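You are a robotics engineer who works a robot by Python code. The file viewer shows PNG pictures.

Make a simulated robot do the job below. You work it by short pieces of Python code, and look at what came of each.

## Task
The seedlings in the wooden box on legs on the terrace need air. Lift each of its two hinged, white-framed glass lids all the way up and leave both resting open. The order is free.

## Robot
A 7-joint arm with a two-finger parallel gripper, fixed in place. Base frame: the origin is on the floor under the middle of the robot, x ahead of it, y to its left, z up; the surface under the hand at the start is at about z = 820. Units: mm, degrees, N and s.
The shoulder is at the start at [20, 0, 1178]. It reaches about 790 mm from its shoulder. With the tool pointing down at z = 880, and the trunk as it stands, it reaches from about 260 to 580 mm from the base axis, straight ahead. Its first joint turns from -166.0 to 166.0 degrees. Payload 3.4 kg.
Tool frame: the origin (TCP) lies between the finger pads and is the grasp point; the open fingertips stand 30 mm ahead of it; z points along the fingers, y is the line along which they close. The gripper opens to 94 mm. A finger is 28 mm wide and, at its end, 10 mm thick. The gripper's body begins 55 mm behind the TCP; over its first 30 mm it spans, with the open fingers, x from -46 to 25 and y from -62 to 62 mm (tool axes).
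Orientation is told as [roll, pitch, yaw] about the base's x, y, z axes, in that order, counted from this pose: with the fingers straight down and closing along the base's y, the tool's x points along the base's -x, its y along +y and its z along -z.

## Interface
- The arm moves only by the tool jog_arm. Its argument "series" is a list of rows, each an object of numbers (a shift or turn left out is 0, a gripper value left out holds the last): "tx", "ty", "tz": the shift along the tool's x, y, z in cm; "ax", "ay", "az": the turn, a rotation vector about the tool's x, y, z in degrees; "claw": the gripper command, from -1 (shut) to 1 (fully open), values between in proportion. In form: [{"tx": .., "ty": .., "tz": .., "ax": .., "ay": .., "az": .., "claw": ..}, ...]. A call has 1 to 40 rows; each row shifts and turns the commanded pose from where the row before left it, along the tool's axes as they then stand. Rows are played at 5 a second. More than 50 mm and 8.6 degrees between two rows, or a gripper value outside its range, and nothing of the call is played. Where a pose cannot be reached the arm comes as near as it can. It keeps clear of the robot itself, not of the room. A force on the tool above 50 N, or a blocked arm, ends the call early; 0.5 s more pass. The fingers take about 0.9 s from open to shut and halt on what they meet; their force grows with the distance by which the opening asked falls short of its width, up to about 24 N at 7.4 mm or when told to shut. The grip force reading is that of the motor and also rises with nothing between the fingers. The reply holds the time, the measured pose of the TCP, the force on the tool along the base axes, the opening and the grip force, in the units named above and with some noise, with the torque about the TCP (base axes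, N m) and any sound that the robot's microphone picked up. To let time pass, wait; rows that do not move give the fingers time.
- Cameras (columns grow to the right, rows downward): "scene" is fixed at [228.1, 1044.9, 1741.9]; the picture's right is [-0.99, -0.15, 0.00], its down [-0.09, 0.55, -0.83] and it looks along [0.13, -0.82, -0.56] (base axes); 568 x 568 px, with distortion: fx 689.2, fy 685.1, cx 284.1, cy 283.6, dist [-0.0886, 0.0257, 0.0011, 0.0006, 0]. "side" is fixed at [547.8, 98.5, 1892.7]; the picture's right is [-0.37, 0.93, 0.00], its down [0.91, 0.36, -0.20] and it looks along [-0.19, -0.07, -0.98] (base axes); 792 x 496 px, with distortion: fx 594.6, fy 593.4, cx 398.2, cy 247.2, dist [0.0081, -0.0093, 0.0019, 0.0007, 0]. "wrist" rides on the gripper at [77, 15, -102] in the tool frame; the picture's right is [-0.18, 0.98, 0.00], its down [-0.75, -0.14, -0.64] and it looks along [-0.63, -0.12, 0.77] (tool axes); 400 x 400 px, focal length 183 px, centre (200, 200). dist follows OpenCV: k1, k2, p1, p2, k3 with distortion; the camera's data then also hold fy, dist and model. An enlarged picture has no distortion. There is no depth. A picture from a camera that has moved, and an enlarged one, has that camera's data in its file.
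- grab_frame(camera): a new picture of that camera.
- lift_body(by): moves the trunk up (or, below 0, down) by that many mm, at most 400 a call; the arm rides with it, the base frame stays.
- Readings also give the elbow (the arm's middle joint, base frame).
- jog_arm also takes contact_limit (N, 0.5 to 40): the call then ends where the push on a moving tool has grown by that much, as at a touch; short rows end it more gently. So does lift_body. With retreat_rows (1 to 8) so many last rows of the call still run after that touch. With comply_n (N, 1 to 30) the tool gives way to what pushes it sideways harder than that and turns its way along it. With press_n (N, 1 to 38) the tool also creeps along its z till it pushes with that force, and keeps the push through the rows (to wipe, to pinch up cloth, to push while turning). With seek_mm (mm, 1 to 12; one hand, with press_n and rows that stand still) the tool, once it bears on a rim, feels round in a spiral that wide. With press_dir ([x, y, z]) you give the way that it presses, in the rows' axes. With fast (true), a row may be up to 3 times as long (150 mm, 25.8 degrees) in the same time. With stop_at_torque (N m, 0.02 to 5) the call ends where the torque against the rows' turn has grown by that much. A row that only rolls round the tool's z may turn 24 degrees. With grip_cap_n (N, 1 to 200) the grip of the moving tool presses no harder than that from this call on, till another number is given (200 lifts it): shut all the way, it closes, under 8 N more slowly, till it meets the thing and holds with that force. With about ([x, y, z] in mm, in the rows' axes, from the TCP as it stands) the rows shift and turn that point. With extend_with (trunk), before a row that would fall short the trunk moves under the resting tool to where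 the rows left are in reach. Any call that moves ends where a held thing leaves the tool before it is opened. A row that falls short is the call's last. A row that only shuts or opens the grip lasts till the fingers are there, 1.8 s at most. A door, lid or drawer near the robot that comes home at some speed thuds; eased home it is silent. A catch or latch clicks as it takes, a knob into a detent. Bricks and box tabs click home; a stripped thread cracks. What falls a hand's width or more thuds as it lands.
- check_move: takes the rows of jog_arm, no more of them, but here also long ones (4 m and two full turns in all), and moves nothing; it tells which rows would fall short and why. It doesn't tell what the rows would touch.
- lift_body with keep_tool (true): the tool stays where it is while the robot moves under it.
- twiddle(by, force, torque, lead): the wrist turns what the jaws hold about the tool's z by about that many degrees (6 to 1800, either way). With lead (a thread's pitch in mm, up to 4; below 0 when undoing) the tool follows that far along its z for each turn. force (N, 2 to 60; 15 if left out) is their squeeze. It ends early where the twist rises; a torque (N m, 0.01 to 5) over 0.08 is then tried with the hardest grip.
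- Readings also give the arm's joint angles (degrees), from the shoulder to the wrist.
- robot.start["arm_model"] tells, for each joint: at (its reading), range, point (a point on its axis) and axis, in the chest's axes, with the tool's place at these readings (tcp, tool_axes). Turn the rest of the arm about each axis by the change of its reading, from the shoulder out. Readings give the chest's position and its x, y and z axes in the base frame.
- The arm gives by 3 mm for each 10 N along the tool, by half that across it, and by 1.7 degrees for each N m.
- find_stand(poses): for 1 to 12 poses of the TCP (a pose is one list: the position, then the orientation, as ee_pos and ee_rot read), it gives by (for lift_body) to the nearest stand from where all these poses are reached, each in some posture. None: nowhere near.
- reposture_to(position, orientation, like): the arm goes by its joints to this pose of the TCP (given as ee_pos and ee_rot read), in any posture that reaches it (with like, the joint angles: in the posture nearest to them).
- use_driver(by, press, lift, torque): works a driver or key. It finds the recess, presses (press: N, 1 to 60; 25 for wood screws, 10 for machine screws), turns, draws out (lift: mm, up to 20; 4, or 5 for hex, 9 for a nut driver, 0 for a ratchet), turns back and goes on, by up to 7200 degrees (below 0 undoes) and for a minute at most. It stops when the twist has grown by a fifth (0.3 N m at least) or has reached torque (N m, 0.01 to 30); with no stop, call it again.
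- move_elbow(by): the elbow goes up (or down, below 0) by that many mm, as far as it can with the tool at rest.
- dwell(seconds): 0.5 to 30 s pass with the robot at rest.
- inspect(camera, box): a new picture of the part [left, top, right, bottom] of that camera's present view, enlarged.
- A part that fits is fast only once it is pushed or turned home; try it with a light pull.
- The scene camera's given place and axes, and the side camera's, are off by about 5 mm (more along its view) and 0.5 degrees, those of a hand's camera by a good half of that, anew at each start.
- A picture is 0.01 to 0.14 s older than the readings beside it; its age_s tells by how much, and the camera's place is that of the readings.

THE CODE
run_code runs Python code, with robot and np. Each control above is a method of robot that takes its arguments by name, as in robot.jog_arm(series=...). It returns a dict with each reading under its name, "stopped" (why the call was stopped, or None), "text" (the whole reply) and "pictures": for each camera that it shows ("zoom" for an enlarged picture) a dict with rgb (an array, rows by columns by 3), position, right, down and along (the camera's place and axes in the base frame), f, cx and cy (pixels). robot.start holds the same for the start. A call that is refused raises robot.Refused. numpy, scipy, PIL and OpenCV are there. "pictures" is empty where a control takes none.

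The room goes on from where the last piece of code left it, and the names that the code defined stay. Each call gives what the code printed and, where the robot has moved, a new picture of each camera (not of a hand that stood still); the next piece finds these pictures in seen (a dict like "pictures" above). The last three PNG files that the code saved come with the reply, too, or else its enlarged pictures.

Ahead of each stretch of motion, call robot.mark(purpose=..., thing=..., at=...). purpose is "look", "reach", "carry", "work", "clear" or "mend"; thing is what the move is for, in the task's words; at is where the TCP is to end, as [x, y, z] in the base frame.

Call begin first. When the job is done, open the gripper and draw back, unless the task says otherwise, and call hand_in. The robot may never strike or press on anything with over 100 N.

Request:
begin()

```text
The code runs in /workdir/runs/start0.
clock: 0.0
ee_pos: [347.4, 22.1, 1295.5]
ee_rot: [0.1, 0.1, 0.0]
force: [0.4, 0.5, 0.8]
moment: [-0.01, -0.01, 0.01]
gripper_width: 93.7
gripper_force: 0.1
joint angles: [12.8, 7.3, 26.1, 89.1, 29.4, 83.5, -16.1]
elbow: [93.2, 0.9, 1492.7]
trunk travel left (down, up): [-298.0, 88.0]
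chest position: [2.1, 1.1, 1178.1]
chest axes: [[1.0, 0.0, -0.001], [0.0, 1.0, -0.0008], [0.001, 0.0008, 1.0]]
at 0 s; pictures: scene, wrist, side
```

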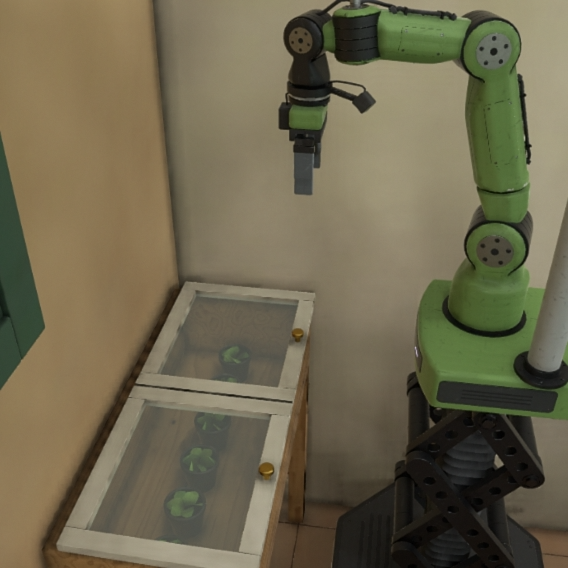

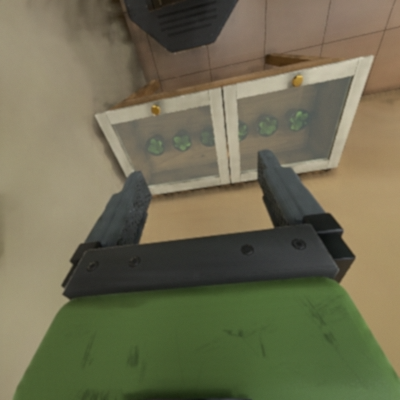

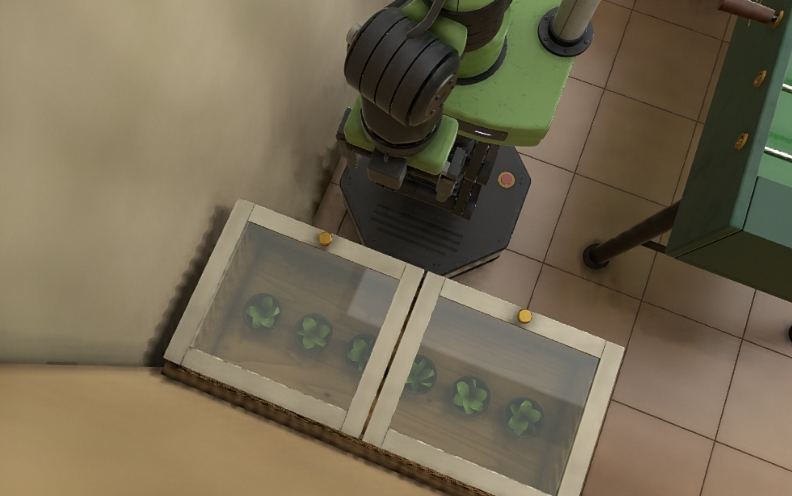

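```python
import json
print(robot.start.keys())
print(robot.start['arm_model'])
for k,v in robot.start['pictures'].items():
    print(k,{a:(b if a!='rgb' else b.shape) for a,b in v.items()})
r1=robot.inspect(camera='scene',box=[30,270,330,568])
r2=robot.inspect(camera='side',box=[150,180,450,470])
r3=robot.inspect(camera='side',box=[350,236,650,496])
print(r1['text'])
print({a:(b if a!='rgb' else b.shape) for a,b in r1['pictures']['zoom'].items()})
```

```text
dict_keys(['stopped', 'text', 'clock', 'ee_pos', 'ee_rot', 'force', 'moment', 'gripper_width', 'gripper_force', 'joint angles', 'elbow', 'trunk travel left (down, up)', 'chest position', 'chest axes', 'pictures', 'arm_model'])
{'at': [12.82, 7.28, 26.07, 89.15, 29.35, 83.47, -16.13], 'range': [[-164.0, 164.0], [-84.0, 118.0], [-147.0, 147.0], [2.0, 147.0], [-84.0, 84.0], [-115.0, 115.0], [-172.0, 172.0]], 'point': [[18.9, -0.8, -153.5], [18.8, -0.9, 0.8], [30.6, -3.7, 96.6], [91.5, -2.3, 316.3], [274.7, 39.3, 332.4], [343.2, 19.5, 324.3], [343.2, 19.5, 254.3]], 'axis': [[0.001, 0.0008, -1.0], [0.2219, 0.9751, 0.001], [0.1226, -0.0289, 0.992], [-0.2257, 0.9726, 0.0562], [-0.1081, 0.0323, -0.9936], [0.2778, 0.9606, 0.001], [0.0011, 0.0008, -1.0]], 'slides': [False, False, False, False, False, False, False], 'tcp': [343.4, 19.6, 119.3], 'tool_axes': [[-1.0, 0.0001, -0.0011], [0.0001, 1.0, 0.0008], [0.0011, 0.0008, -1.0]]}
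scene {'position': array([ 228.1, 1044.9, 1741.9]), 'right': array([-0.9883, -0.1527,  0.    ]), 'down': array([-0.085 ,  0.5498, -0.831 ]), 'along': array([ 0.1269, -0.8212, -0.5563]), 'f': 689.2, 'cx': 284.1, 'cy': 283.6, 'fy': 685.1, 'dist': array([-0.0886,  0.0257,  0.0011,  0.0006,  0.    ]), 'model': 'radial', 'age_s': 0.043, 'rgb': (568, 568, 3)}
wrist {'position': array([ 269.2,   35.5, 1397.4]), 'right': array([ 0.1846,  0.9828, -0.0013]), 'down': array([ 0.754 , -0.1407,  0.6416]), 'along': array([ 0.6304, -0.1194, -0.767 ]), 'f': 183.1, 'cx': 200.0, 'cy': 200.0, 'age_s': 0.038, 'rgb': (400, 400, 3)}
side {'position': array([ 547.8,   98.5, 1892.7]), 'right': array([-0.3667,  0.9303,  0.    ]), 'down': array([ 0.9111,  0.3591, -0.2024]), 'along': array([-0.1883, -0.0742, -0.9793]), 'f': 594.6, 'cx': 398.2, 'cy': 247.2, 'fy': 593.4, 'dist': array([ 0.0081, -0.0093,  0.0019,  0.0007,  0.    ]), 'model': 'radial', 'age_s': 0.02, 'rgb': (496, 792, 3)}
1.85 times; it has an f, cx and cy of its own
{'position': array([ 228.1, 1044.9, 1741.9]), 'right': array([-0.9883, -0.1527,  0.    ]), 'down': array([-0.085 ,  0.5498, -0.831 ]), 'along': array([ 0.1269, -0.8212, -0.5563]), 'f': 1273.5, 'cx': 482.0, 'cy': 25.8, 'age_s': 0.043, 'rgb': (568, 568, 3)}
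at 0 s; pictures: 002_zoom.png, 003_zoom.png, 004_zoom.png
```

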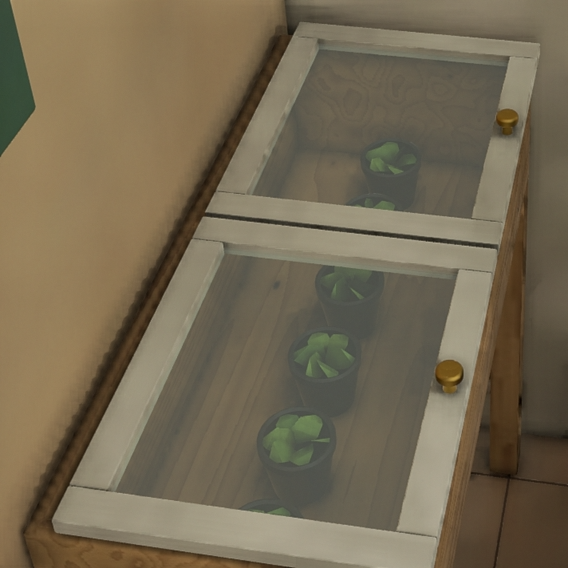

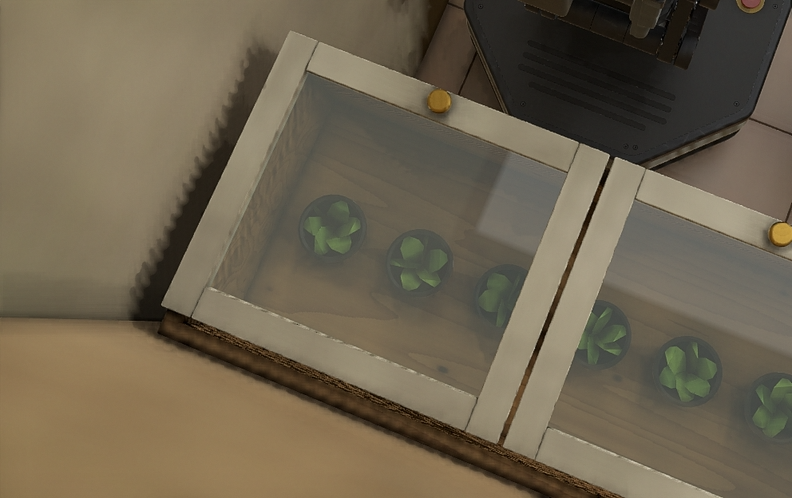

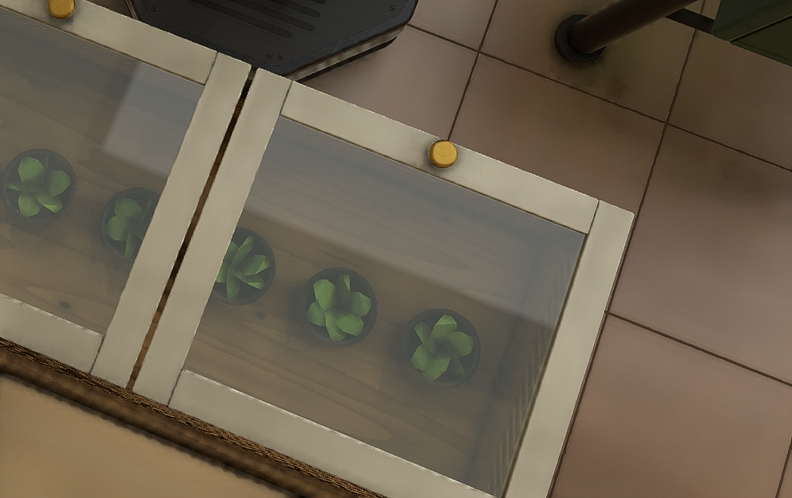

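```python
import cv2
from PIL import Image
Z={'sc':r1['pictures']['zoom'],'s1':r2['pictures']['zoom'],'s2':r3['pictures']['zoom']}
def ray(c,u,v):
    if 'dist' in c and c.get('dist') is not None:
        K=np.array([[c['f'],0,c['cx']],[0,c.get('fy',c['f']),c['cy']],[0,0,1]])
        x,y=cv2.undistortPoints(np.array([[[u,v]]],float),K,np.array(c['dist']))[0,0]
    else:
        x=(u-c['cx'])/c['f'];y=(v-c['cy'])/c.get('fy',c['f'])
    d=x*np.array(c['right'])+y*np.array(c['down'])+np.array(c['along'])
    return np.array(c['position'],float),d/np.linalg.norm(d)
def tri(*obs):
    A=np.zeros((3,3));b=np.zeros(3);rs=[ray(*o) for o in obs]
    for p,d in rs:
        M=np.eye(3)-np.outer(d,d);A+=M;b+=M@p
    X=np.linalg.solve(A,b)
    return X,[round(float(np.linalg.norm(np.cross(X-p,d))),1) for p,d in rs]
def proj(c,X):
    q=np.array(X,float)-c['position'];x,y,z=q@c['right'],q@c['down'],q@c['along']
    x/=z;y/=z
    if 'dist' in c:
        k1,k2,p1,p2,k3=c['dist'];r=x*x+y*y;s=1+k1*r+k2*r*r+k3*r**3
        x,y=x*s+2*p1*x*y+p2*(r+2*x*x),y*s+p1*(r+2*y*y)+2*p2*x*y
    return np.array([c['cx']+c['f']*x,c['cy']+c.get('fy',c['f'])*y])
np.set_printoptions(precision=1,suppress=True)
pts={
'knobR':((Z['sc'],507,117),(Z['s1'],439,101)),
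'knobL':((Z['sc'],450,371),(Z['s2'],443,153)),
'R front outer':((Z['sc'],540,43),(Z['s1'],291,31)),
'R back outer':((Z['sc'],299,22),(Z['s1'],161,305)),
'R front inner':((Z['sc'],499,237),(Z['s1'],610,155)),
'R back inner':((Z['sc'],205,210),(Z['s1'],498,443)),
'L front inner':((Z['sc'],497,248),(Z['s1'],616,157)),
'L back inner':((Z['sc'],203,217),(Z['s1'],504,446)),
'L front outer':((Z['sc'],433,566),(Z['s2'],634,213)),
}
for k,o in pts.items(): print(k,*tri(*o))
ims=[]
for nm,cam,box in [('kLsc','scene',[236,440,296,500]),('kRsc','scene',[268,305,328,365]),('kLs','side',[485,291,565,341]),('kRs','side',[285,214,365,264])]:
    r=robot.inspect(camera=cam,box=box);Z[nm]=r['pictures']['zoom'];print(r['text'])
Image.fromarray(np.hstack([Z['kLsc']['rgb'],Z['kRsc']['rgb']])).save('a.png')
Image.fromarray(np.vstack([Z['kLs']['rgb'],Z['kRs']['rgb']])).save('b.png')
r=robot.inspect(camera='wrist',box=[90,0,390,300]);Z['w']=r['pictures']['zoom']
Image.fromarray(Z['w']['rgb']).resize((1000,1000),Image.LANCZOS).save('c.png')
```

```text
knobR [ 377.9 -111.8  834.2] [0.4, 0.4]
knobL [377.6 271.5 837.2] [0.6, 0.6]
R front outer [ 361.  -298.2  812.8] [0.8, 0.8]
R back outer [ 680.9 -300.9  811.2] [0.4, 0.4]
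R front inner [361.9  77.2 823.4] [2.2, 2.2]
R back inner [678.5  77.9 818.5] [0.6, 0.6]
L front inner [361.5  84.2 815. ] [0.8, 0.8]
L back inner [679.3  84.5 814.2] [0.8, 0.8]
L front outer [360.9 456.4 821.7] [2.4, 2.4]
9.23 times; it has an f, cx and cy of its own
9.40 times; it has an f, cx and cy of its own
9.91 times; it has an f, cx and cy of its own
9.89 times; it has an f, cx and cy of its own
at 0 s; pictures: a.png, b.png, c.png
```

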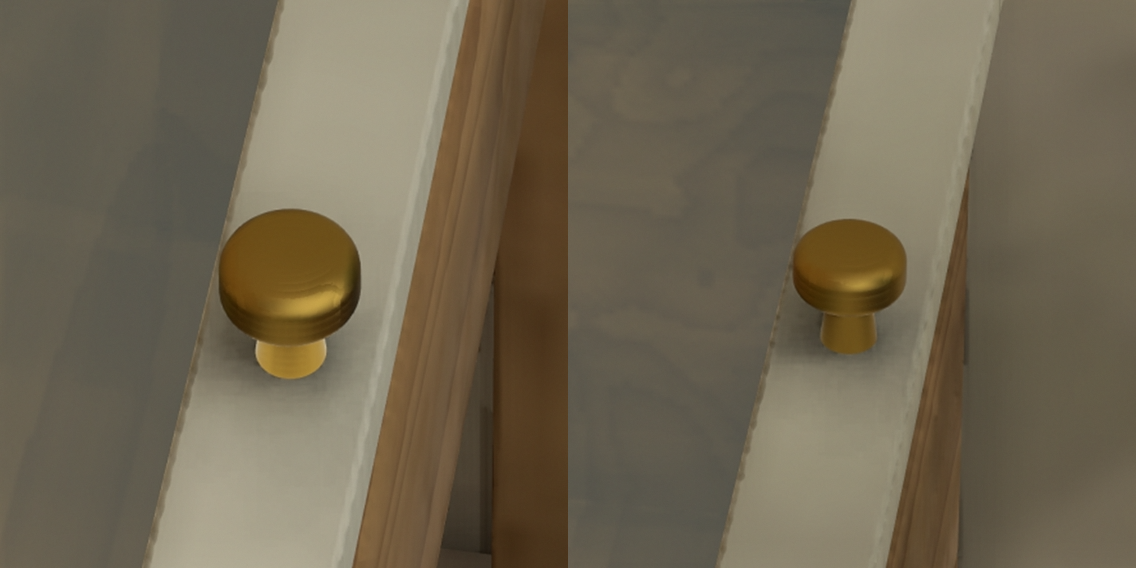

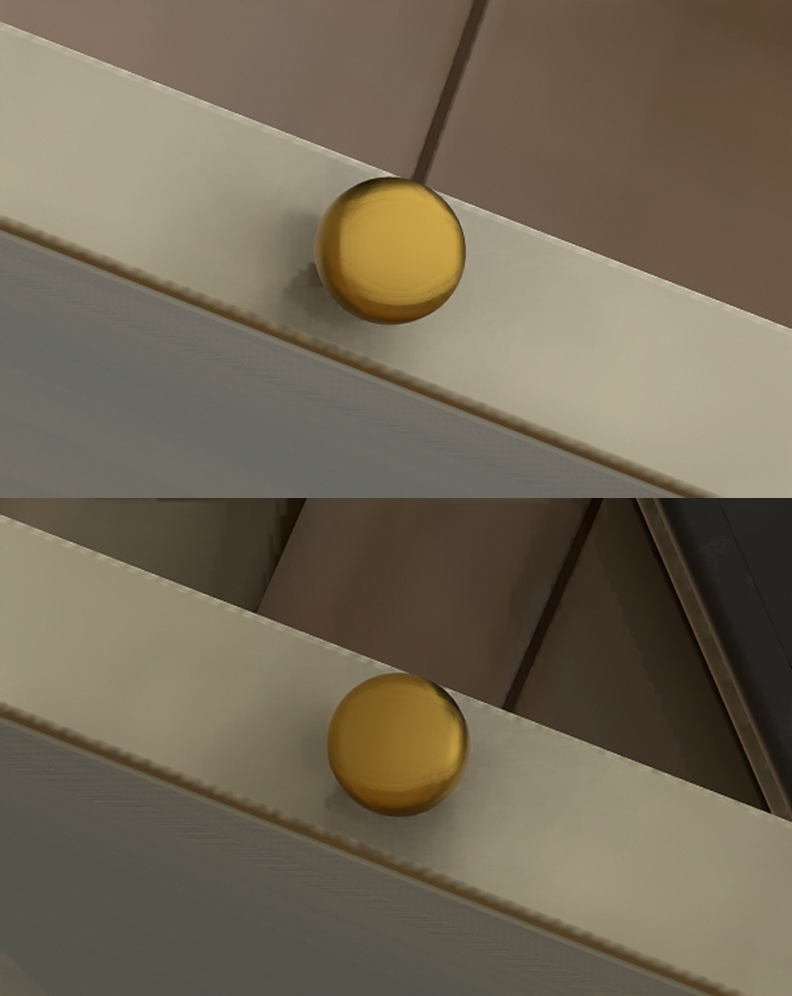

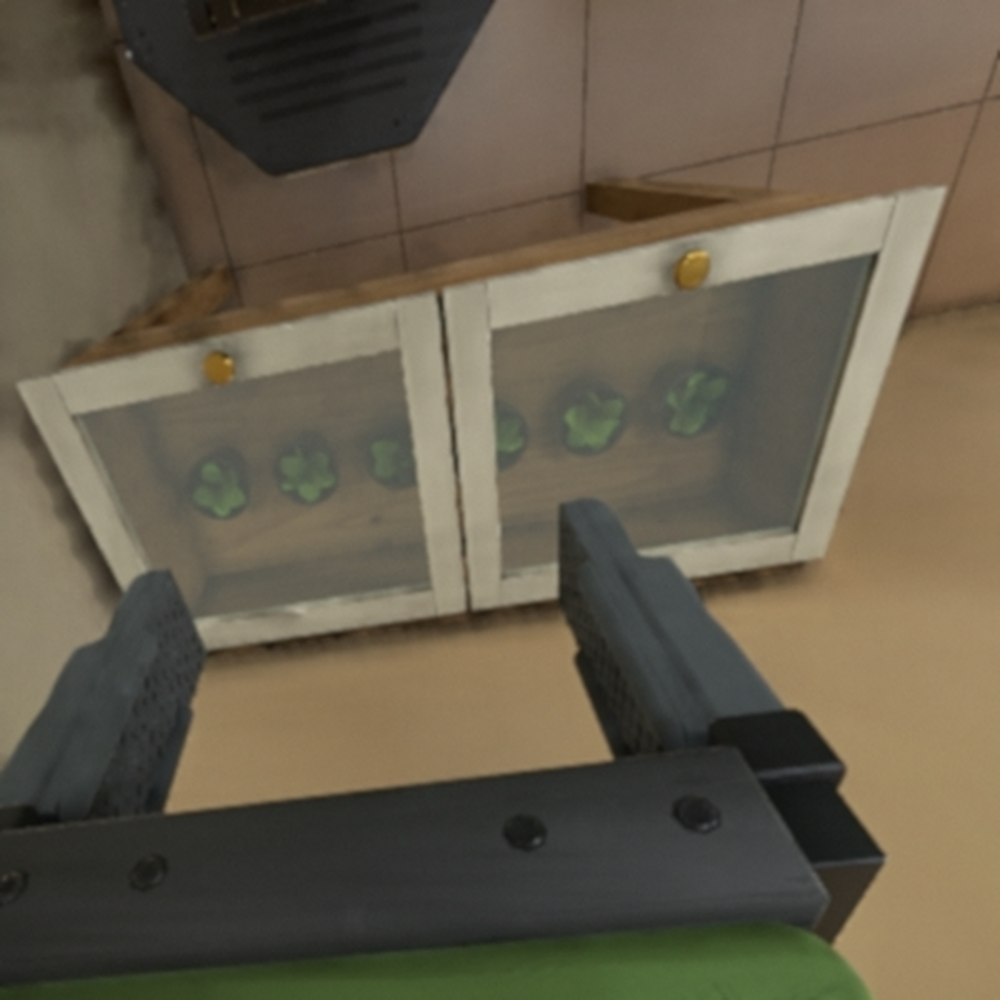

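```python
def plane(c,u,v,ax,val):
    p,d=ray(c,u,v);return p+d*(val-p[ax])/d[ax]
P0=robot.start['pictures']
print('knob centres',tri((Z['kLsc'],290,276),(Z['kLs'],390,250)),tri((Z['kRsc'],850-568,267),(Z['kRs'],398,744-498)))
print(Z['kLs']['rgb'].shape,Z['w']['rgb'].shape)
s=Z['w']['rgb'].shape[0]/1000
print('w/ wrist',tri((Z['kLsc'],290,276),(Z['kLs'],390,250),(Z['w'],692*s,270*s)),tri((Z['kRsc'],850-568,267),(Z['kRs'],398,744-498),(Z['w'],219*s,368*s)))
print('stem base',plane(Z['kLsc'],291,352,1,271.5),plane(Z['kRsc'],849-568,335,1,-112))
print('wall-floor',plane(Z['w'],910*s,317*s,2,0),plane(Z['w'],995*s,303*s,2,0))
# corner of the walls: vertical line
for u,v in [(0,363),(80,365),(150,367)]:
    p,d=ray(P0['side'],u,v);print(p[:2],d[:2]/np.linalg.norm(d[:2])*1000)
for u,v in [(153,5),(166,150),(179,280)]:
    p,d=ray(P0['scene'],u,v);print(p[:2],d[:2]/np.linalg.norm(d[:2])*1000)
p1,d1=ray(P0['side'],80,365);p2,d2=ray(P0['scene'],166,150)
t=np.linalg.solve(np.array([d1[:2],-d2[:2]]).T,p2[:2]-p1[:2]);print('corner',p1[:2]+t[0]*d1[:2])
for nm,cam,box in [('h1','scene',[30,478,120,568]),('h2','side',[140,320,260,395]),('h3','scene',[200,478,290,568])]:
    r=robot.inspect(camera=cam,box=box);Z[nm]=r['pictures']['zoom']
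```

```text
knob centres (array([378.1, 271.9, 835. ]), [0.5, 0.5]) (array([ 377.5, -111.9,  832.5]), [0.4, 0.4])
(498, 792, 3) (400, 400, 3)
w/ wrist (array([379.5, 271.4, 835.3]), [2.0, 1.1, 2.9]) (array([ 379.1, -112.9,  833.2]), [2.2, 1.7, 3.6])
stem base [377.7 271.5 814.1] [ 377.2 -112.   812.8]
wall-floor [ 715.3 1064.1    0. ] [ 719.7 1221.     0. ]
[547.8  98.5] [ 349.3 -937. ]
[547.8  98.5] [ 351.2 -936.3]
[547.8  98.5] [ 354.7 -935. ]
[ 228.1 1044.9] [ 327.9 -944.7]
[ 228.1 1044.9] [ 328.6 -944.5]
[ 228.1 1044.9] [ 328.4 -944.5]
corner [ 680.1 -254.2]
at 0 s; pictures: 010_zoom.png, 011_zoom.png, 012_zoom.png
```

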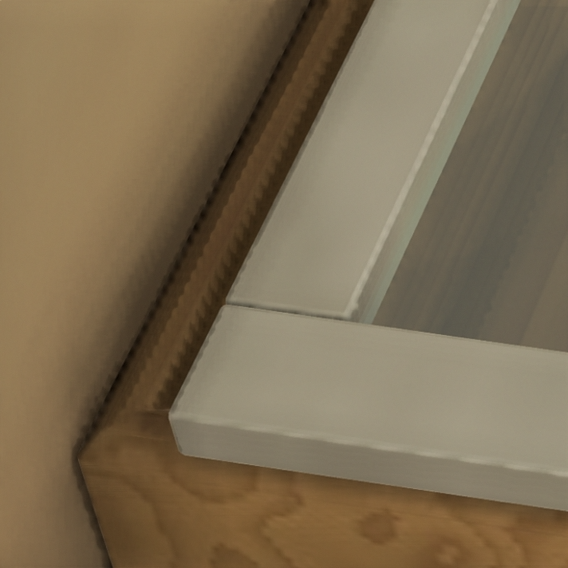

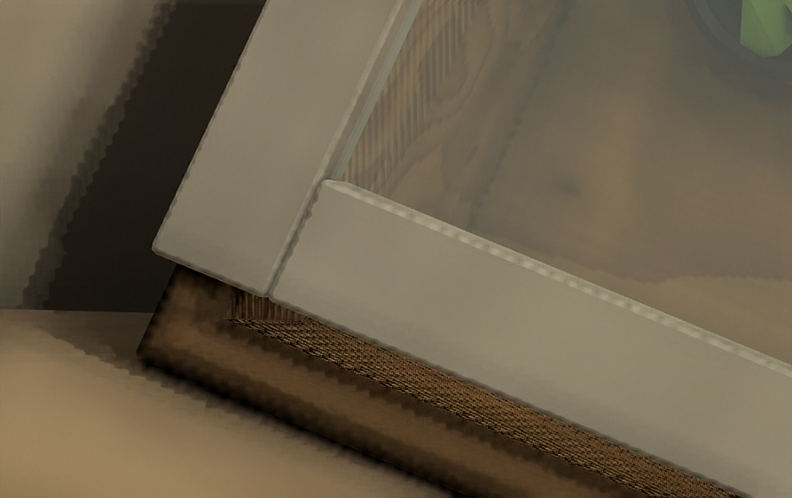

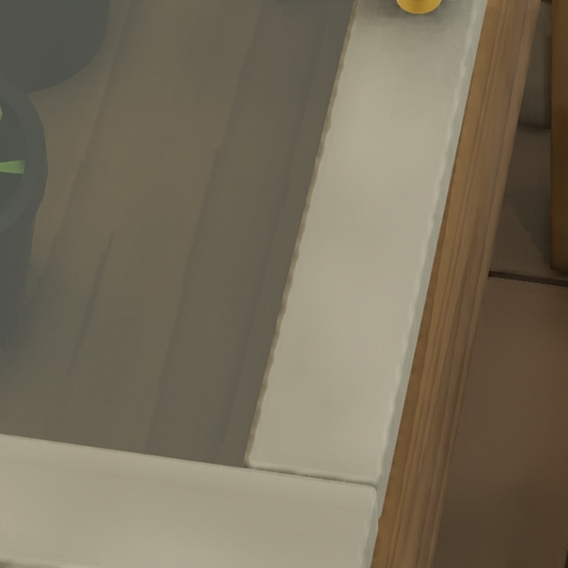

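```python
print('side wall floor',plane(P0['scene'],320,502,2,0),plane(P0['scene'],555,529,2,0),plane(Z['sc'],540,436,2,0))
print('lid back corner L',plane(Z['h1'],170,413,2,816))
y=plane(Z['h1'],170,413,2,816)[1]
print('lid bottom',plane(Z['h1'],182,455,1,y),'box back',plane(Z['h1'],79,459,1,y-3))
print('box back R',plane(Z['h2'],137,354,2,797),plane(Z['h2'],153,250,2,813))
r=robot.inspect(camera='wrist',box=[280,20,400,140]);Z['w2']=r['pictures']['zoom']
Image.fromarray(Z['w2']['rgb']).resize((800,800),Image.LANCZOS).save('a.png')
r=robot.inspect(camera='wrist',box=[0,0,200,200]);Z['w3']=r['pictures']['zoom']
Image.fromarray(Z['w3']['rgb']).resize((800,800),Image.LANCZOS).save('b.png')
Image.fromarray(P0['wrist']['rgb']).resize((1000,1000),Image.LANCZOS).save('c.png')
```

```text
side wall floor [ 329.1 -335.6    0. ] [-382.2 -334.     0. ] [ 343.3 -331.5    0. ]
lid back corner L [678.7 458.5 816. ]
lid bottom [678.9 458.5 798.2] box back [711.6 455.5 784.9]
box back R [ 709.9 -297.2  797. ] [ 681.1 -299.6  813. ]
at 0 s; pictures: a.png, b.png, c.png
```

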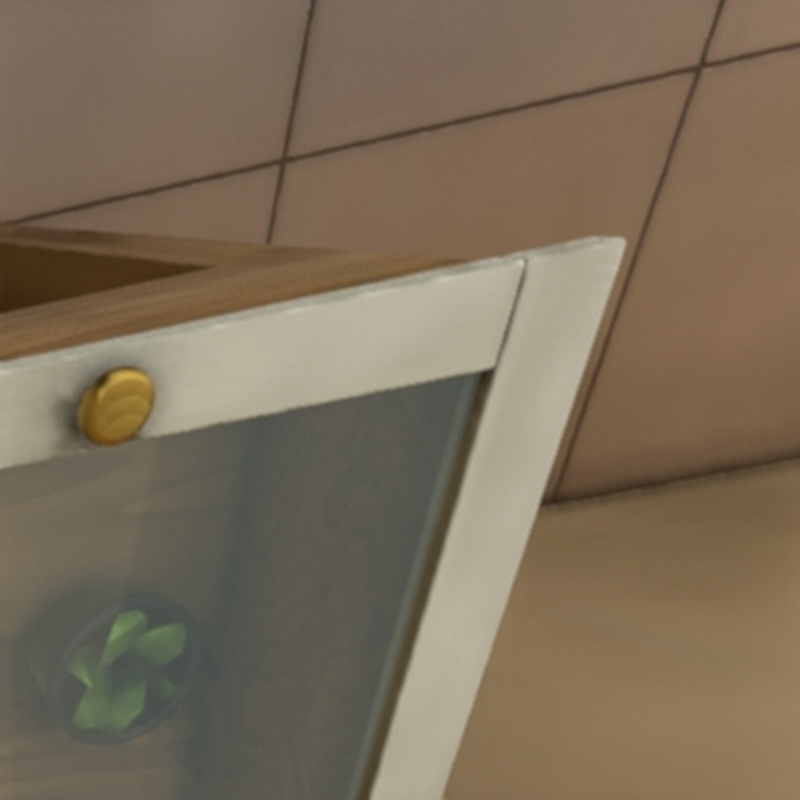

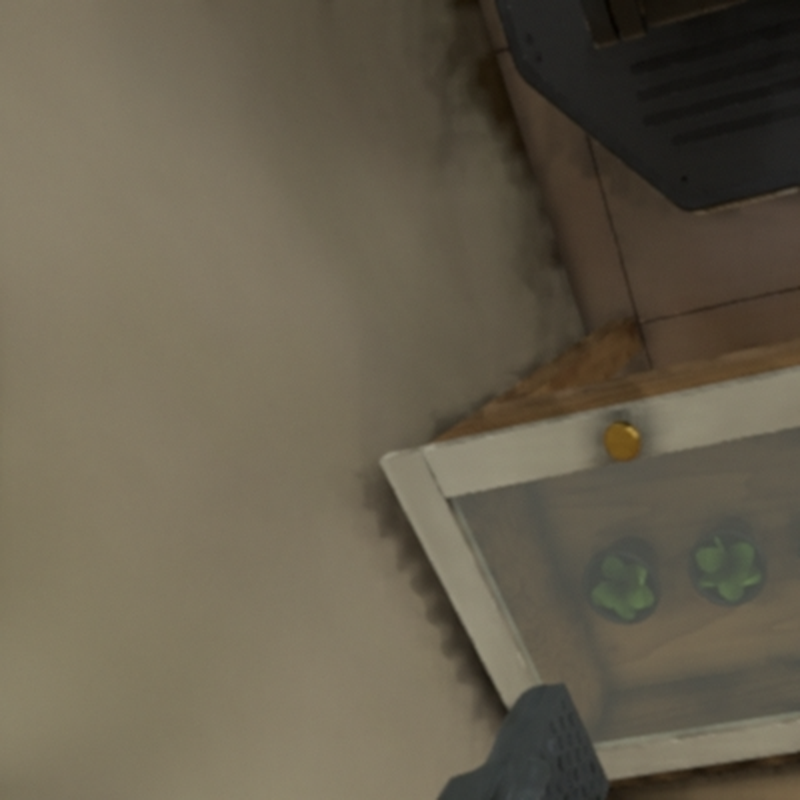

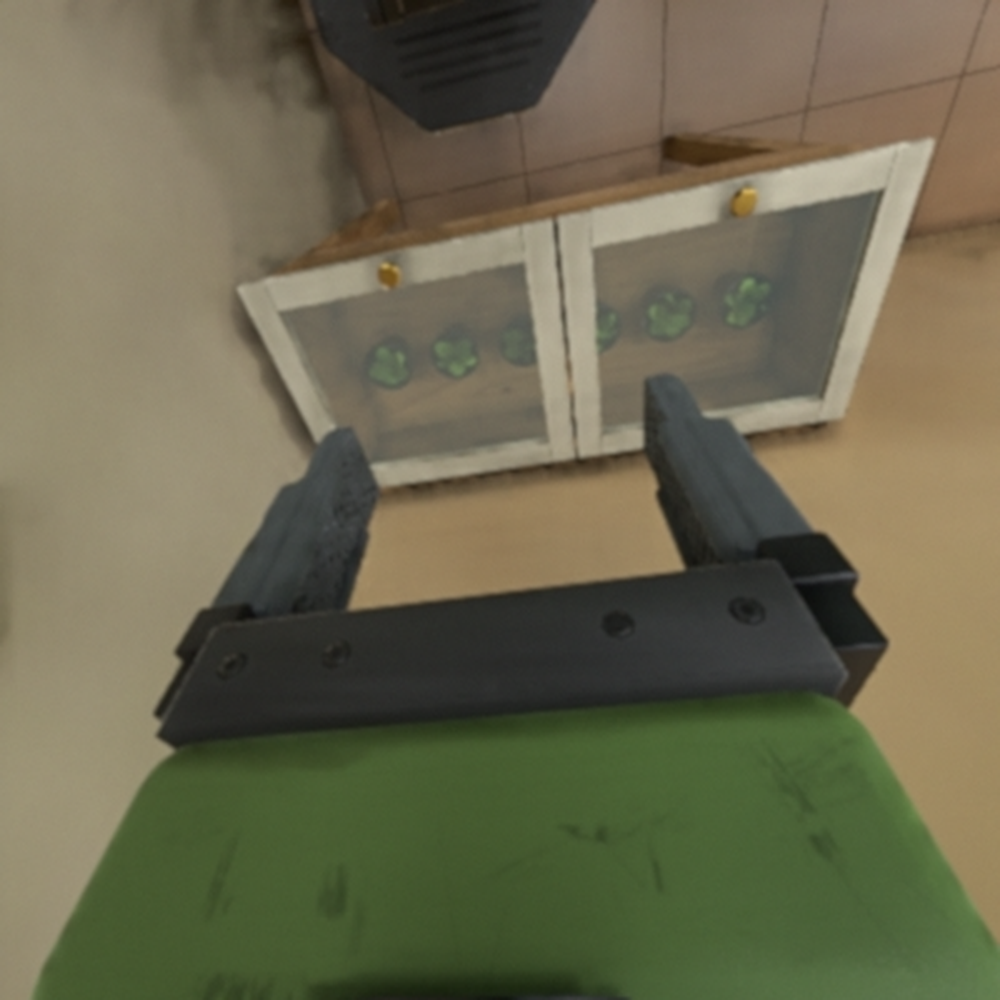

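```python
from scipy.spatial.transform import Rotation as Ro, Slerp
R0=np.diag([-1.,1,-1])
def Rof(rpy): return Ro.from_euler('xyz',rpy,degrees=True).as_matrix()@R0
def rpy(R): return Ro.from_matrix(R@R0.T).as_euler('xyz',degrees=True)
def pose(r): return np.array(r['ee_pos'],float),Rof(r['ee_rot'])
def rows(p0,poses,claws=None):
    p,R=p0;out=[]
    for i,(q,S) in enumerate(poses):
        t=R.T@(q-p)/10;a=Ro.from_matrix(R.T@S).as_rotvec(degrees=True)
        d=dict(zip(['tx','ty','tz','ax','ay','az'],[round(float(x),4) for x in [*t,*a]]))
        if claws is not None and claws[i] is not None:d['claw']=float(claws[i])
        out.append(d);p,R=q,S
    return out
def show(r):
    for k in ['stopped','clock','ee_pos','ee_rot','force','moment','gripper_width','gripper_force','joint angles','elbow','chest position']: print(k,r.get(k))
H=np.array([680.,0,806])
KR=np.array([378.5,-112.3,833]);KL=np.array([379,271.6,835.])
def Ry(a): return Ro.from_euler('y',a,degrees=True).as_matrix()
def knob(K,th,H=H):
    h=np.array([H[0],K[1],H[2]]);return h+Ry(th)@(K-h)
def gp(K,th,psi,off=18,H=H):
    R=Rof([0,-psi,0]);return knob(K,th,H)-off*R[:,2],R
cur=robot.start
for nm,K in [('R',KR),('L',KL)]:
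  for psi in [30,40,50,60,70]:
    ps=[gp(K,0,psi,80),gp(K,0,psi)]+[gp(K,t,psi+(100-psi)*t/80-t) for t in range(10,81,10)]
    print(nm,psi,robot.check_move(series=rows(pose(cur),ps))['text'])
print('shutter',plane(P0['scene'],45,325,0,680),plane(P0['scene'],0,390,0,680))
print('chest',tri((P0['scene'],416,352),(P0['side'],483,132)))
```

```text
R 30 every row is in reach
R 40 would fall short: row 1, 2 (row 1: joint 4 at its end (1 is at the shoulder); short by 159.0 mm and 15.0 degrees; another posture of the arm reaches the last pose; with extend_with the robot looks for a place from which the rows are in reach)
R 50 would fall short: row 1, 2, 3, 4 (row 1: joint 4 at its end (1 is at the shoulder); short by 206.0 mm and 24.0 degrees; another posture of the arm reaches the last pose; with extend_with the robot looks for a place from which the rows are in reach)
R 60 would fall short: row 1, 2, 3, 4, 5 (row 1: joint 4 at its end (1 is at the shoulder); short by 241.0 mm and 33.0 degrees; another posture of the arm reaches the last pose; with extend_with the robot looks for a place from which the rows are in reach)
R 70 would fall short: row 1, 2, 3, 4, 5 (row 1: joint 4 at its end (1 is at the shoulder); short by 269.0 mm and 41.0 degrees; another posture of the arm reaches the last pose; with extend_with the robot looks for a place from which the rows are in reach)
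L 30 would fall short: row 10 (row 10: the arm is stretched; short by 53.0 mm and 2.0 degrees; no clear posture reaches the last pose from here; with extend_with the robot looks for a place from which the rows are in reach)
L 40 would fall short: row 10 (row 10: the arm is stretched; short by 51.0 mm and 2.0 degrees; no clear posture reaches the last pose from here; with extend_with the robot looks for a place from which the rows are in reach)
L 50 would fall short: row 10 (row 10: the arm is stretched; short by 46.0 mm and 3.0 degrees; no clear posture reaches the last pose from here; with extend_with the robot looks for a place from which the rows are in reach)
L 60 would fall short: row 10 (row 10: the arm is stretched; short by 44.0 mm and 3.0 degrees; no clear posture reaches the last pose from here; with extend_with the robot looks for a place from which the rows are in reach)
L 70 would fall short: row 1, 2, 10 (row 1: joint 4 at its end (1 is at the shoulder); short by 249.0 mm and 35.0 degrees; no clear posture reaches the last pose from here; with extend_with the robot looks for a place from which the rows are in reach)
shutter [ 680.   336.8 1156.5] [ 680.   471.1 1153.6]
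chest (array([140.9,  87.8, 973.3]), [1.5, 1.5])
at 0 s; pictures: scene, wrist, side
```

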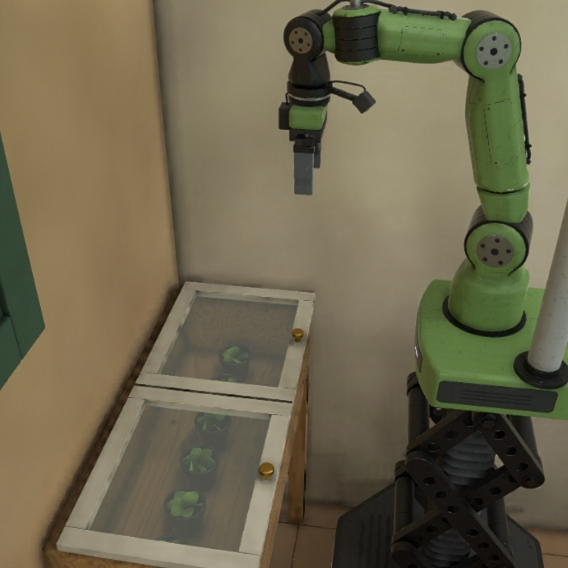

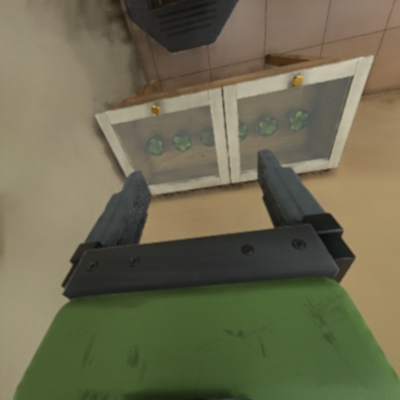

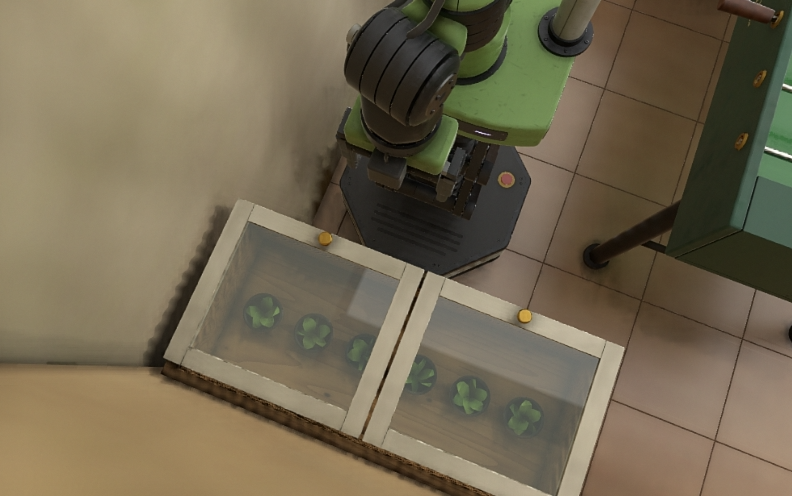

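```python
def ease(n,a=0.25):
    t=np.linspace(0,1,1001);v=np.minimum(1,np.minimum(t,1-t)/a+0.05);s=np.cumsum(v);s=(s-s[0])/(s[-1]-s[0])
    return np.interp(np.arange(1,n+1)/n,t,s)
def line(p0,p1,n):
    sl=Slerp([0,1],Ro.from_matrix([p0[1],p1[1]]))
    return [(p0[0]+(p1[0]-p0[0])*s,sl(min(s,1)).as_matrix()) for s in ease(n)]
def claw(w): return w/47-1
tgt=gp(KR,0,30,68)
ps=line(pose(cur),tgt,13)
ser=rows(pose(cur),ps,[None]*6+[claw(56)]+[None]*6)
c=robot.check_move(series=ser)['text'];print(c)
if 'every row' in c:
    robot.mark(purpose='reach',thing='knob of the right glass lid',at=[float(x) for x in gp(KR,0,30)[0]])
    cur=robot.jog_arm(series=ser);show(cur);print(tgt[0])
```

```text
every row is in reach
stopped None
clock 3.7
ee_pos [342.8, -114.2, 892.4]
ee_rot [-0.2, -30.1, 0.2]
force [0.1, 0.7, 0.0]
moment [-0.01, 0.0, 0.03]
gripper_width 55.9
gripper_force 0.0
joint angles [50.6, 61.2, 27.9, 140.2, 6.7, -42.3, -38.2]
elbow [222.9, -219.1, 1306.4]
chest position [0.1, -0.5, 1177.7]
[ 344.5 -112.3  891.9]
at 4 s; pictures: scene, wrist, side
```

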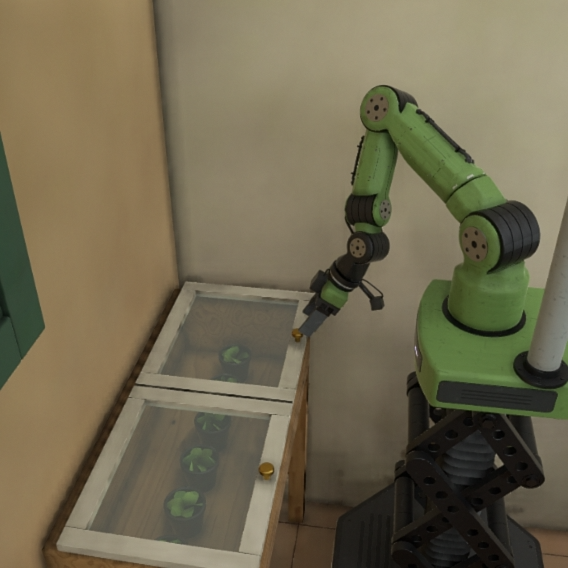

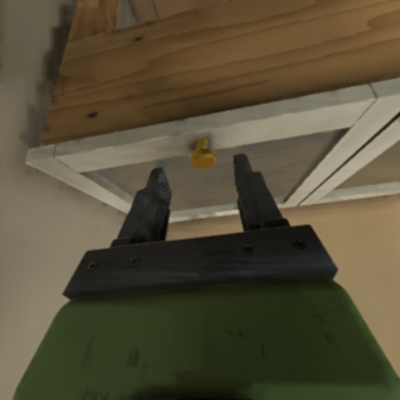

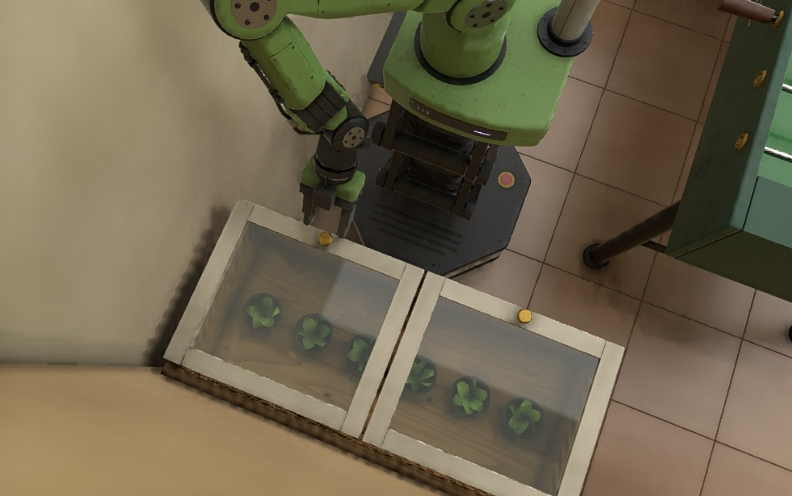

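```python
def zoom(cam,X,w,name=None):
    c=robot.grab_frame(camera=cam)['pictures'][cam];u,v=proj(c,X);hh,ww=c['rgb'].shape[:2];h=w*hh/ww
    u=min(max(u,w/2),ww-w/2);v=min(max(v,h/2),hh-h/2)
    z=robot.inspect(camera=cam,box=[int(u-w/2),int(v-h/2),int(u+w/2),int(v+h/2)])['pictures']['zoom']
    if name:Z[name]=z
    return z
def over(z,pts,fn,sc=1):
    im=cv2.resize(z['rgb'],None,fx=sc,fy=sc,interpolation=cv2.INTER_CUBIC)
    im=(255*(im/255.)**0.7).astype(np.uint8)
    for X in pts:
        u,v=proj(z,X)*sc;cv2.circle(im,(int(round(u)),int(round(v))),2,(255,0,0),-1)
    Image.fromarray(im).save(fn)
def tips(r):
    p,R=pose(r);w=r['gripper_width']/2
    return [p+R@np.array([x,s*(w+t),30]) for x in(-14,14) for s in(-1,1) for t in(0,10)]
over(zoom('scene',KR+[-15,0,25],80,'a'),tips(cur)+[KR],'a.png',1.5)
over(zoom('side',KR+[-15,0,25],120,'b'),tips(cur)+[KR],'b.png')
over(zoom('wrist',KR,130,'c'),tips(cur)+[KR],'c.png',2)
```

```text
at 4 s; pictures: a.png, b.png, c.png
```

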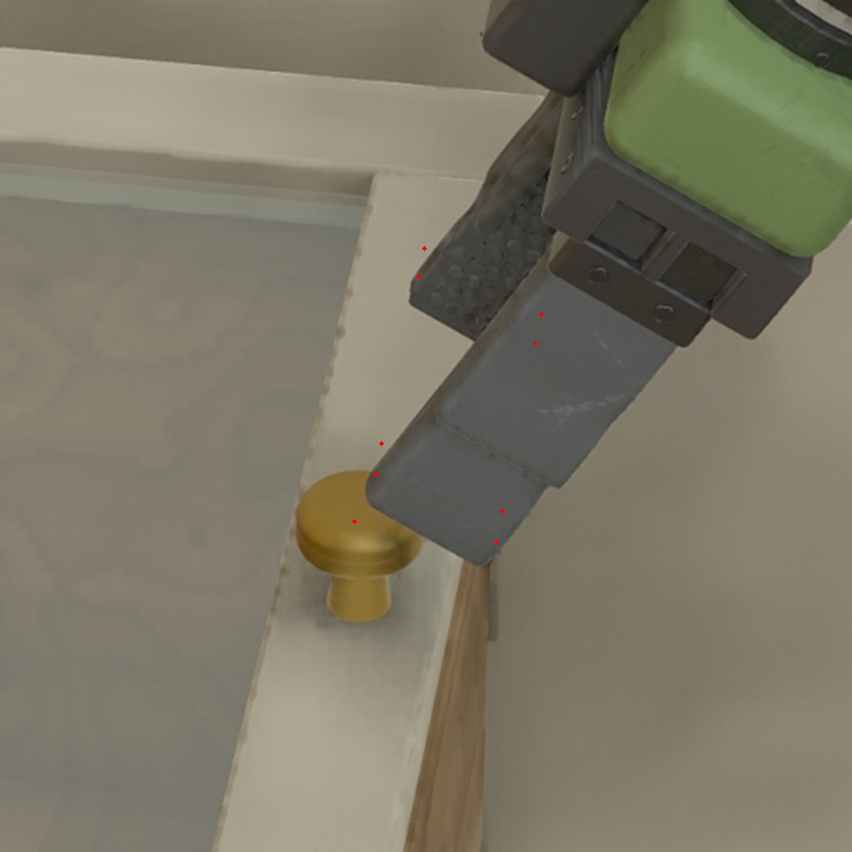

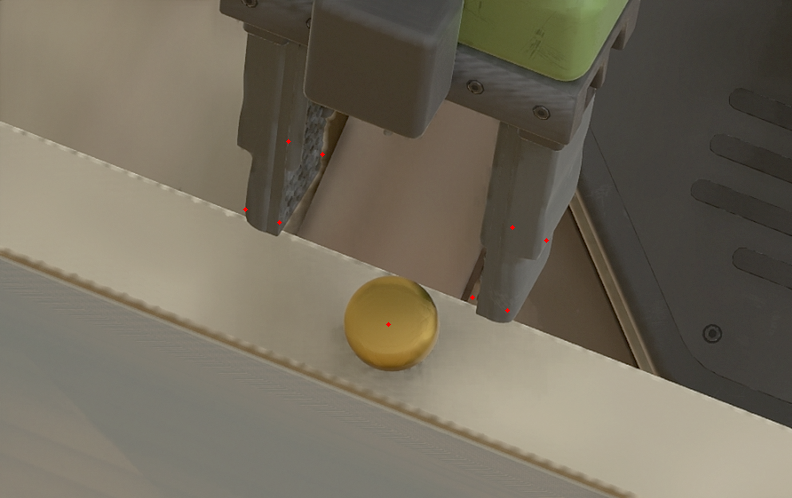

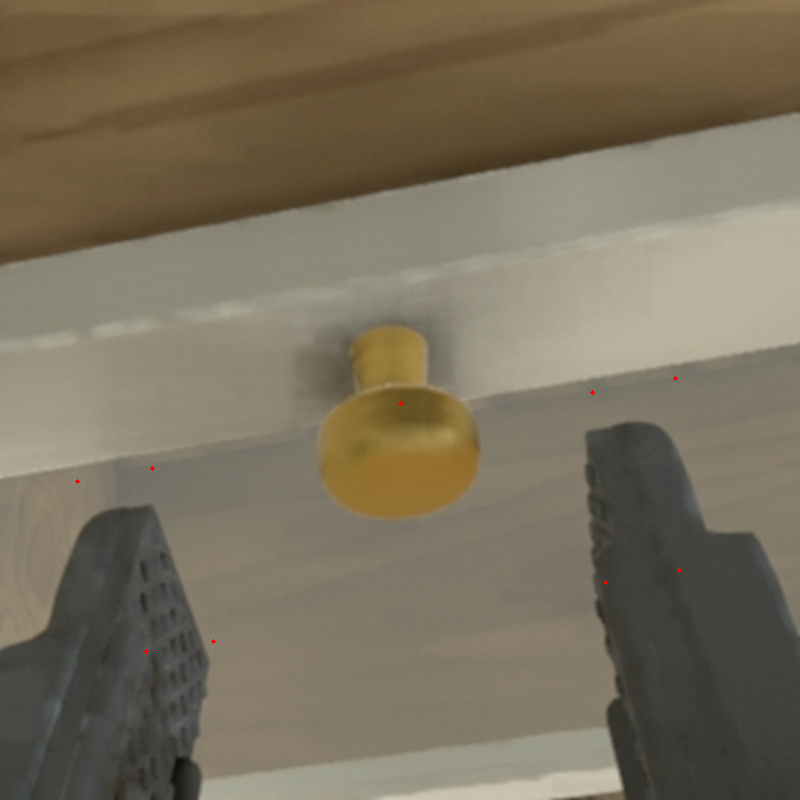

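```python
dl=np.array([2.3,0.5,-5])
KR=np.array([375.4,-112.4,837.5]);KL=np.array([376,271.4,839.]);H=np.array([678.,0,810])
tgt=gp(KR,0,30,18)
cur=robot.jog_arm(series=rows(pose(cur),line(pose(cur),tgt,4)),contact_limit=8);show(cur);print(tgt[0])
if cur['stopped'] is None:
    cur=robot.jog_arm(series=[{'claw':-1}]);show(cur)
over(zoom('scene',KR+[-15,0,25],80,'a'),[],'a.png',1.5)
over(zoom('wrist',KR,130,'c'),[],'c.png',2)
```

```text
stopped None
clock 5.9
ee_pos [367.6, -113.1, 852.1]
ee_rot [0.3, -29.9, 0.0]
force [0.5, -0.4, -0.2]
moment [0.03, 0.02, 0.03]
gripper_width 55.9
gripper_force 0.1
joint angles [48.9, 69.2, 28.3, 131.5, 8.0, -41.1, -39.5]
elbow [237.8, -223.0, 1266.4]
chest position [0.4, -0.6, 1178.2]
[ 366.4 -112.4  853.1]
stopped None
clock 7.1
ee_pos [367.6, -112.2, 852.9]
ee_rot [0.4, -29.8, -0.1]
force [0.2, 2.4, 1.0]
moment [0.13, 0.0, 0.09]
gripper_width 25.7
gripper_force 24.3
joint angles [48.9, 69.2, 28.4, 131.5, 7.9, -40.8, -39.5]
elbow [235.8, -225.5, 1264.4]
chest position [0.2, -0.1, 1178.2]
at 7 s; pictures: scene, wrist, side, a.png, c.png
```

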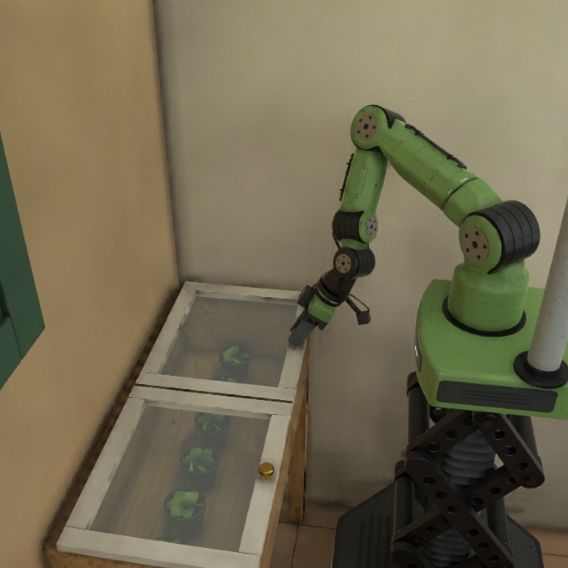

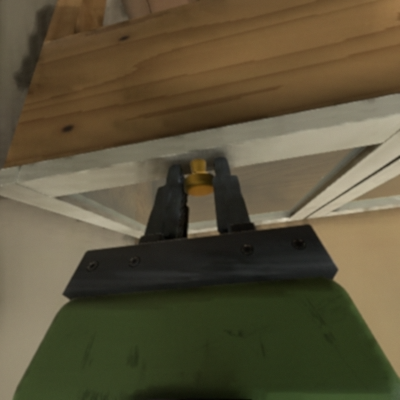

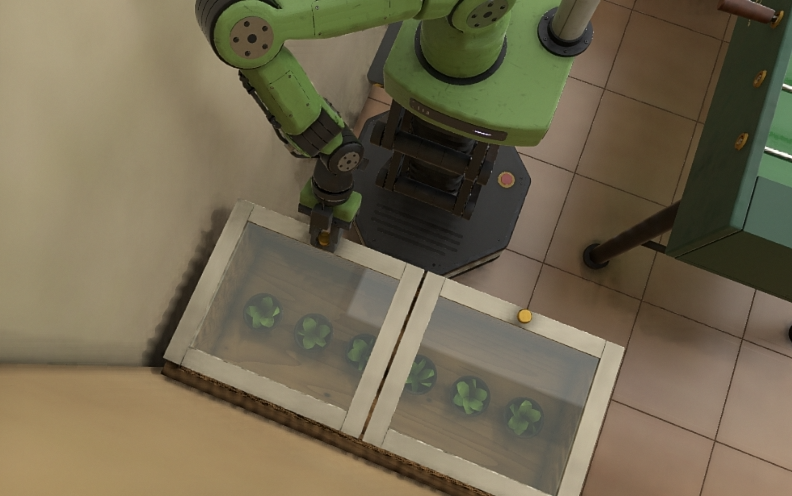

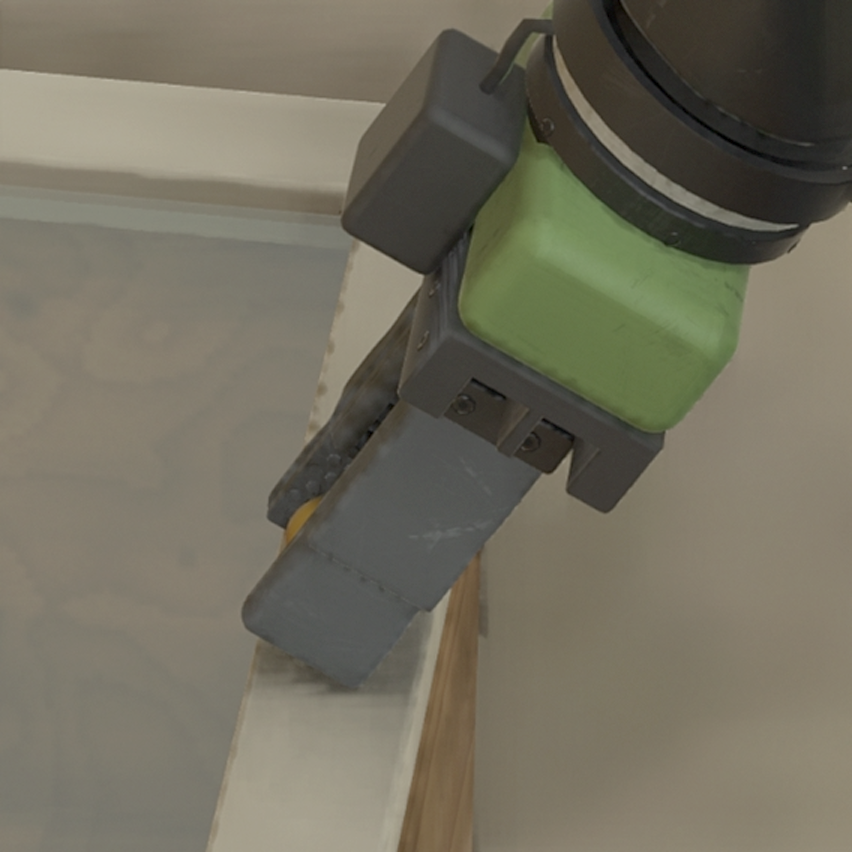

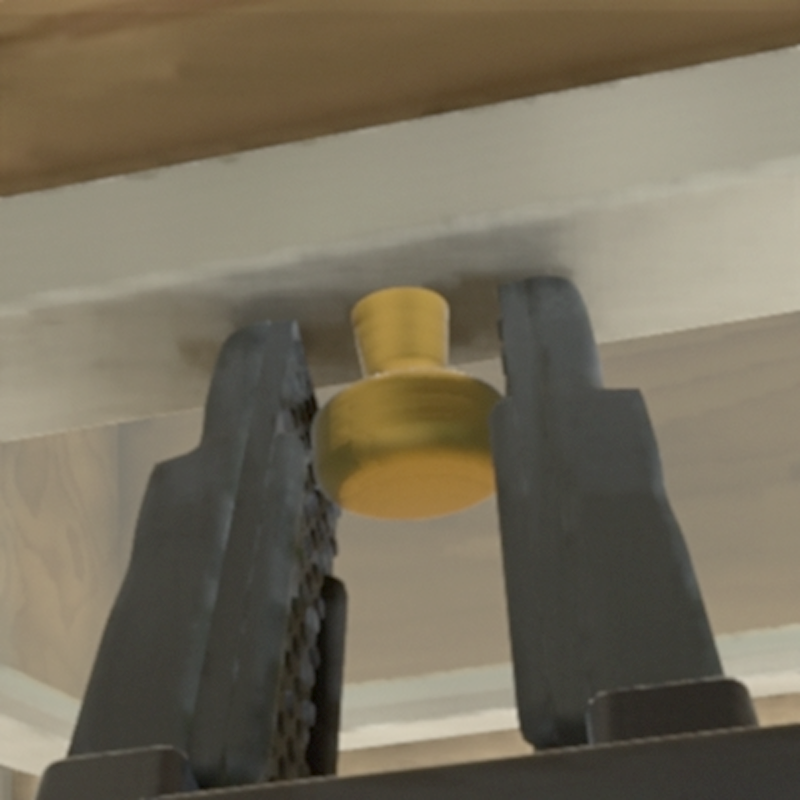

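```python
p,R=pose(cur);KR=p+18*R[:,2];print(KR)
robot.mark(purpose='work',thing='right glass lid',at=[float(x) for x in gp(KR,78,22,H=H)[0]])
ps=[gp(KR,12*s,30-8*s,H=H) for s in ease(6)]
cur=robot.jog_arm(series=rows(pose(cur),ps));show(cur);print(ps[-1][0]);print(cur['text'])
over(zoom('wrist',knob(KR,12,H),130,'c'),[],'c.png',2)
```

```text
[ 376.5 -112.1  837.3]
stopped None
clock 8.7
ee_pos [380.1, -111.4, 916.6]
ee_rot [0.0, -22.0, -0.4]
force [-1.3, 2.1, -10.3]
moment [0.15, 0.15, 0.05]
gripper_width 25.7
gripper_force 23.7
joint angles [42.5, 52.6, 29.5, 130.5, 14.0, -19.4, -25.0]
elbow [232.6, -171.4, 1351.1]
chest position [1.8, -0.8, 1178.2]
[ 382.1 -112.1  916. ]
clock: 8.7
ee_pos: [380.1, -111.4, 916.6]
ee_rot: [0.0, -22.0, -0.4]
force: [-1.3, 2.1, -10.3]
moment: [0.15, 0.15, 0.05]
gripper_width: 25.7
gripper_force: 23.7
joint angles: [42.5, 52.6, 29.5, 130.5, 14.0, -19.4, -25.0]
elbow: [232.6, -171.4, 1351.1]
joints allow a turn about the tool's z of: [190.0, -140.0]
trunk travel left (down, up): [-298.0, 88.0]
chest position: [1.8, -0.8, 1178.2]
chest axes: [[1.0, -0.0001, -0.0017], [0.0001, 1.0, -0.0001], [0.0017, 0.0001, 1.0]]
at 9 s; pictures: scene, wrist, side, c.png
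```

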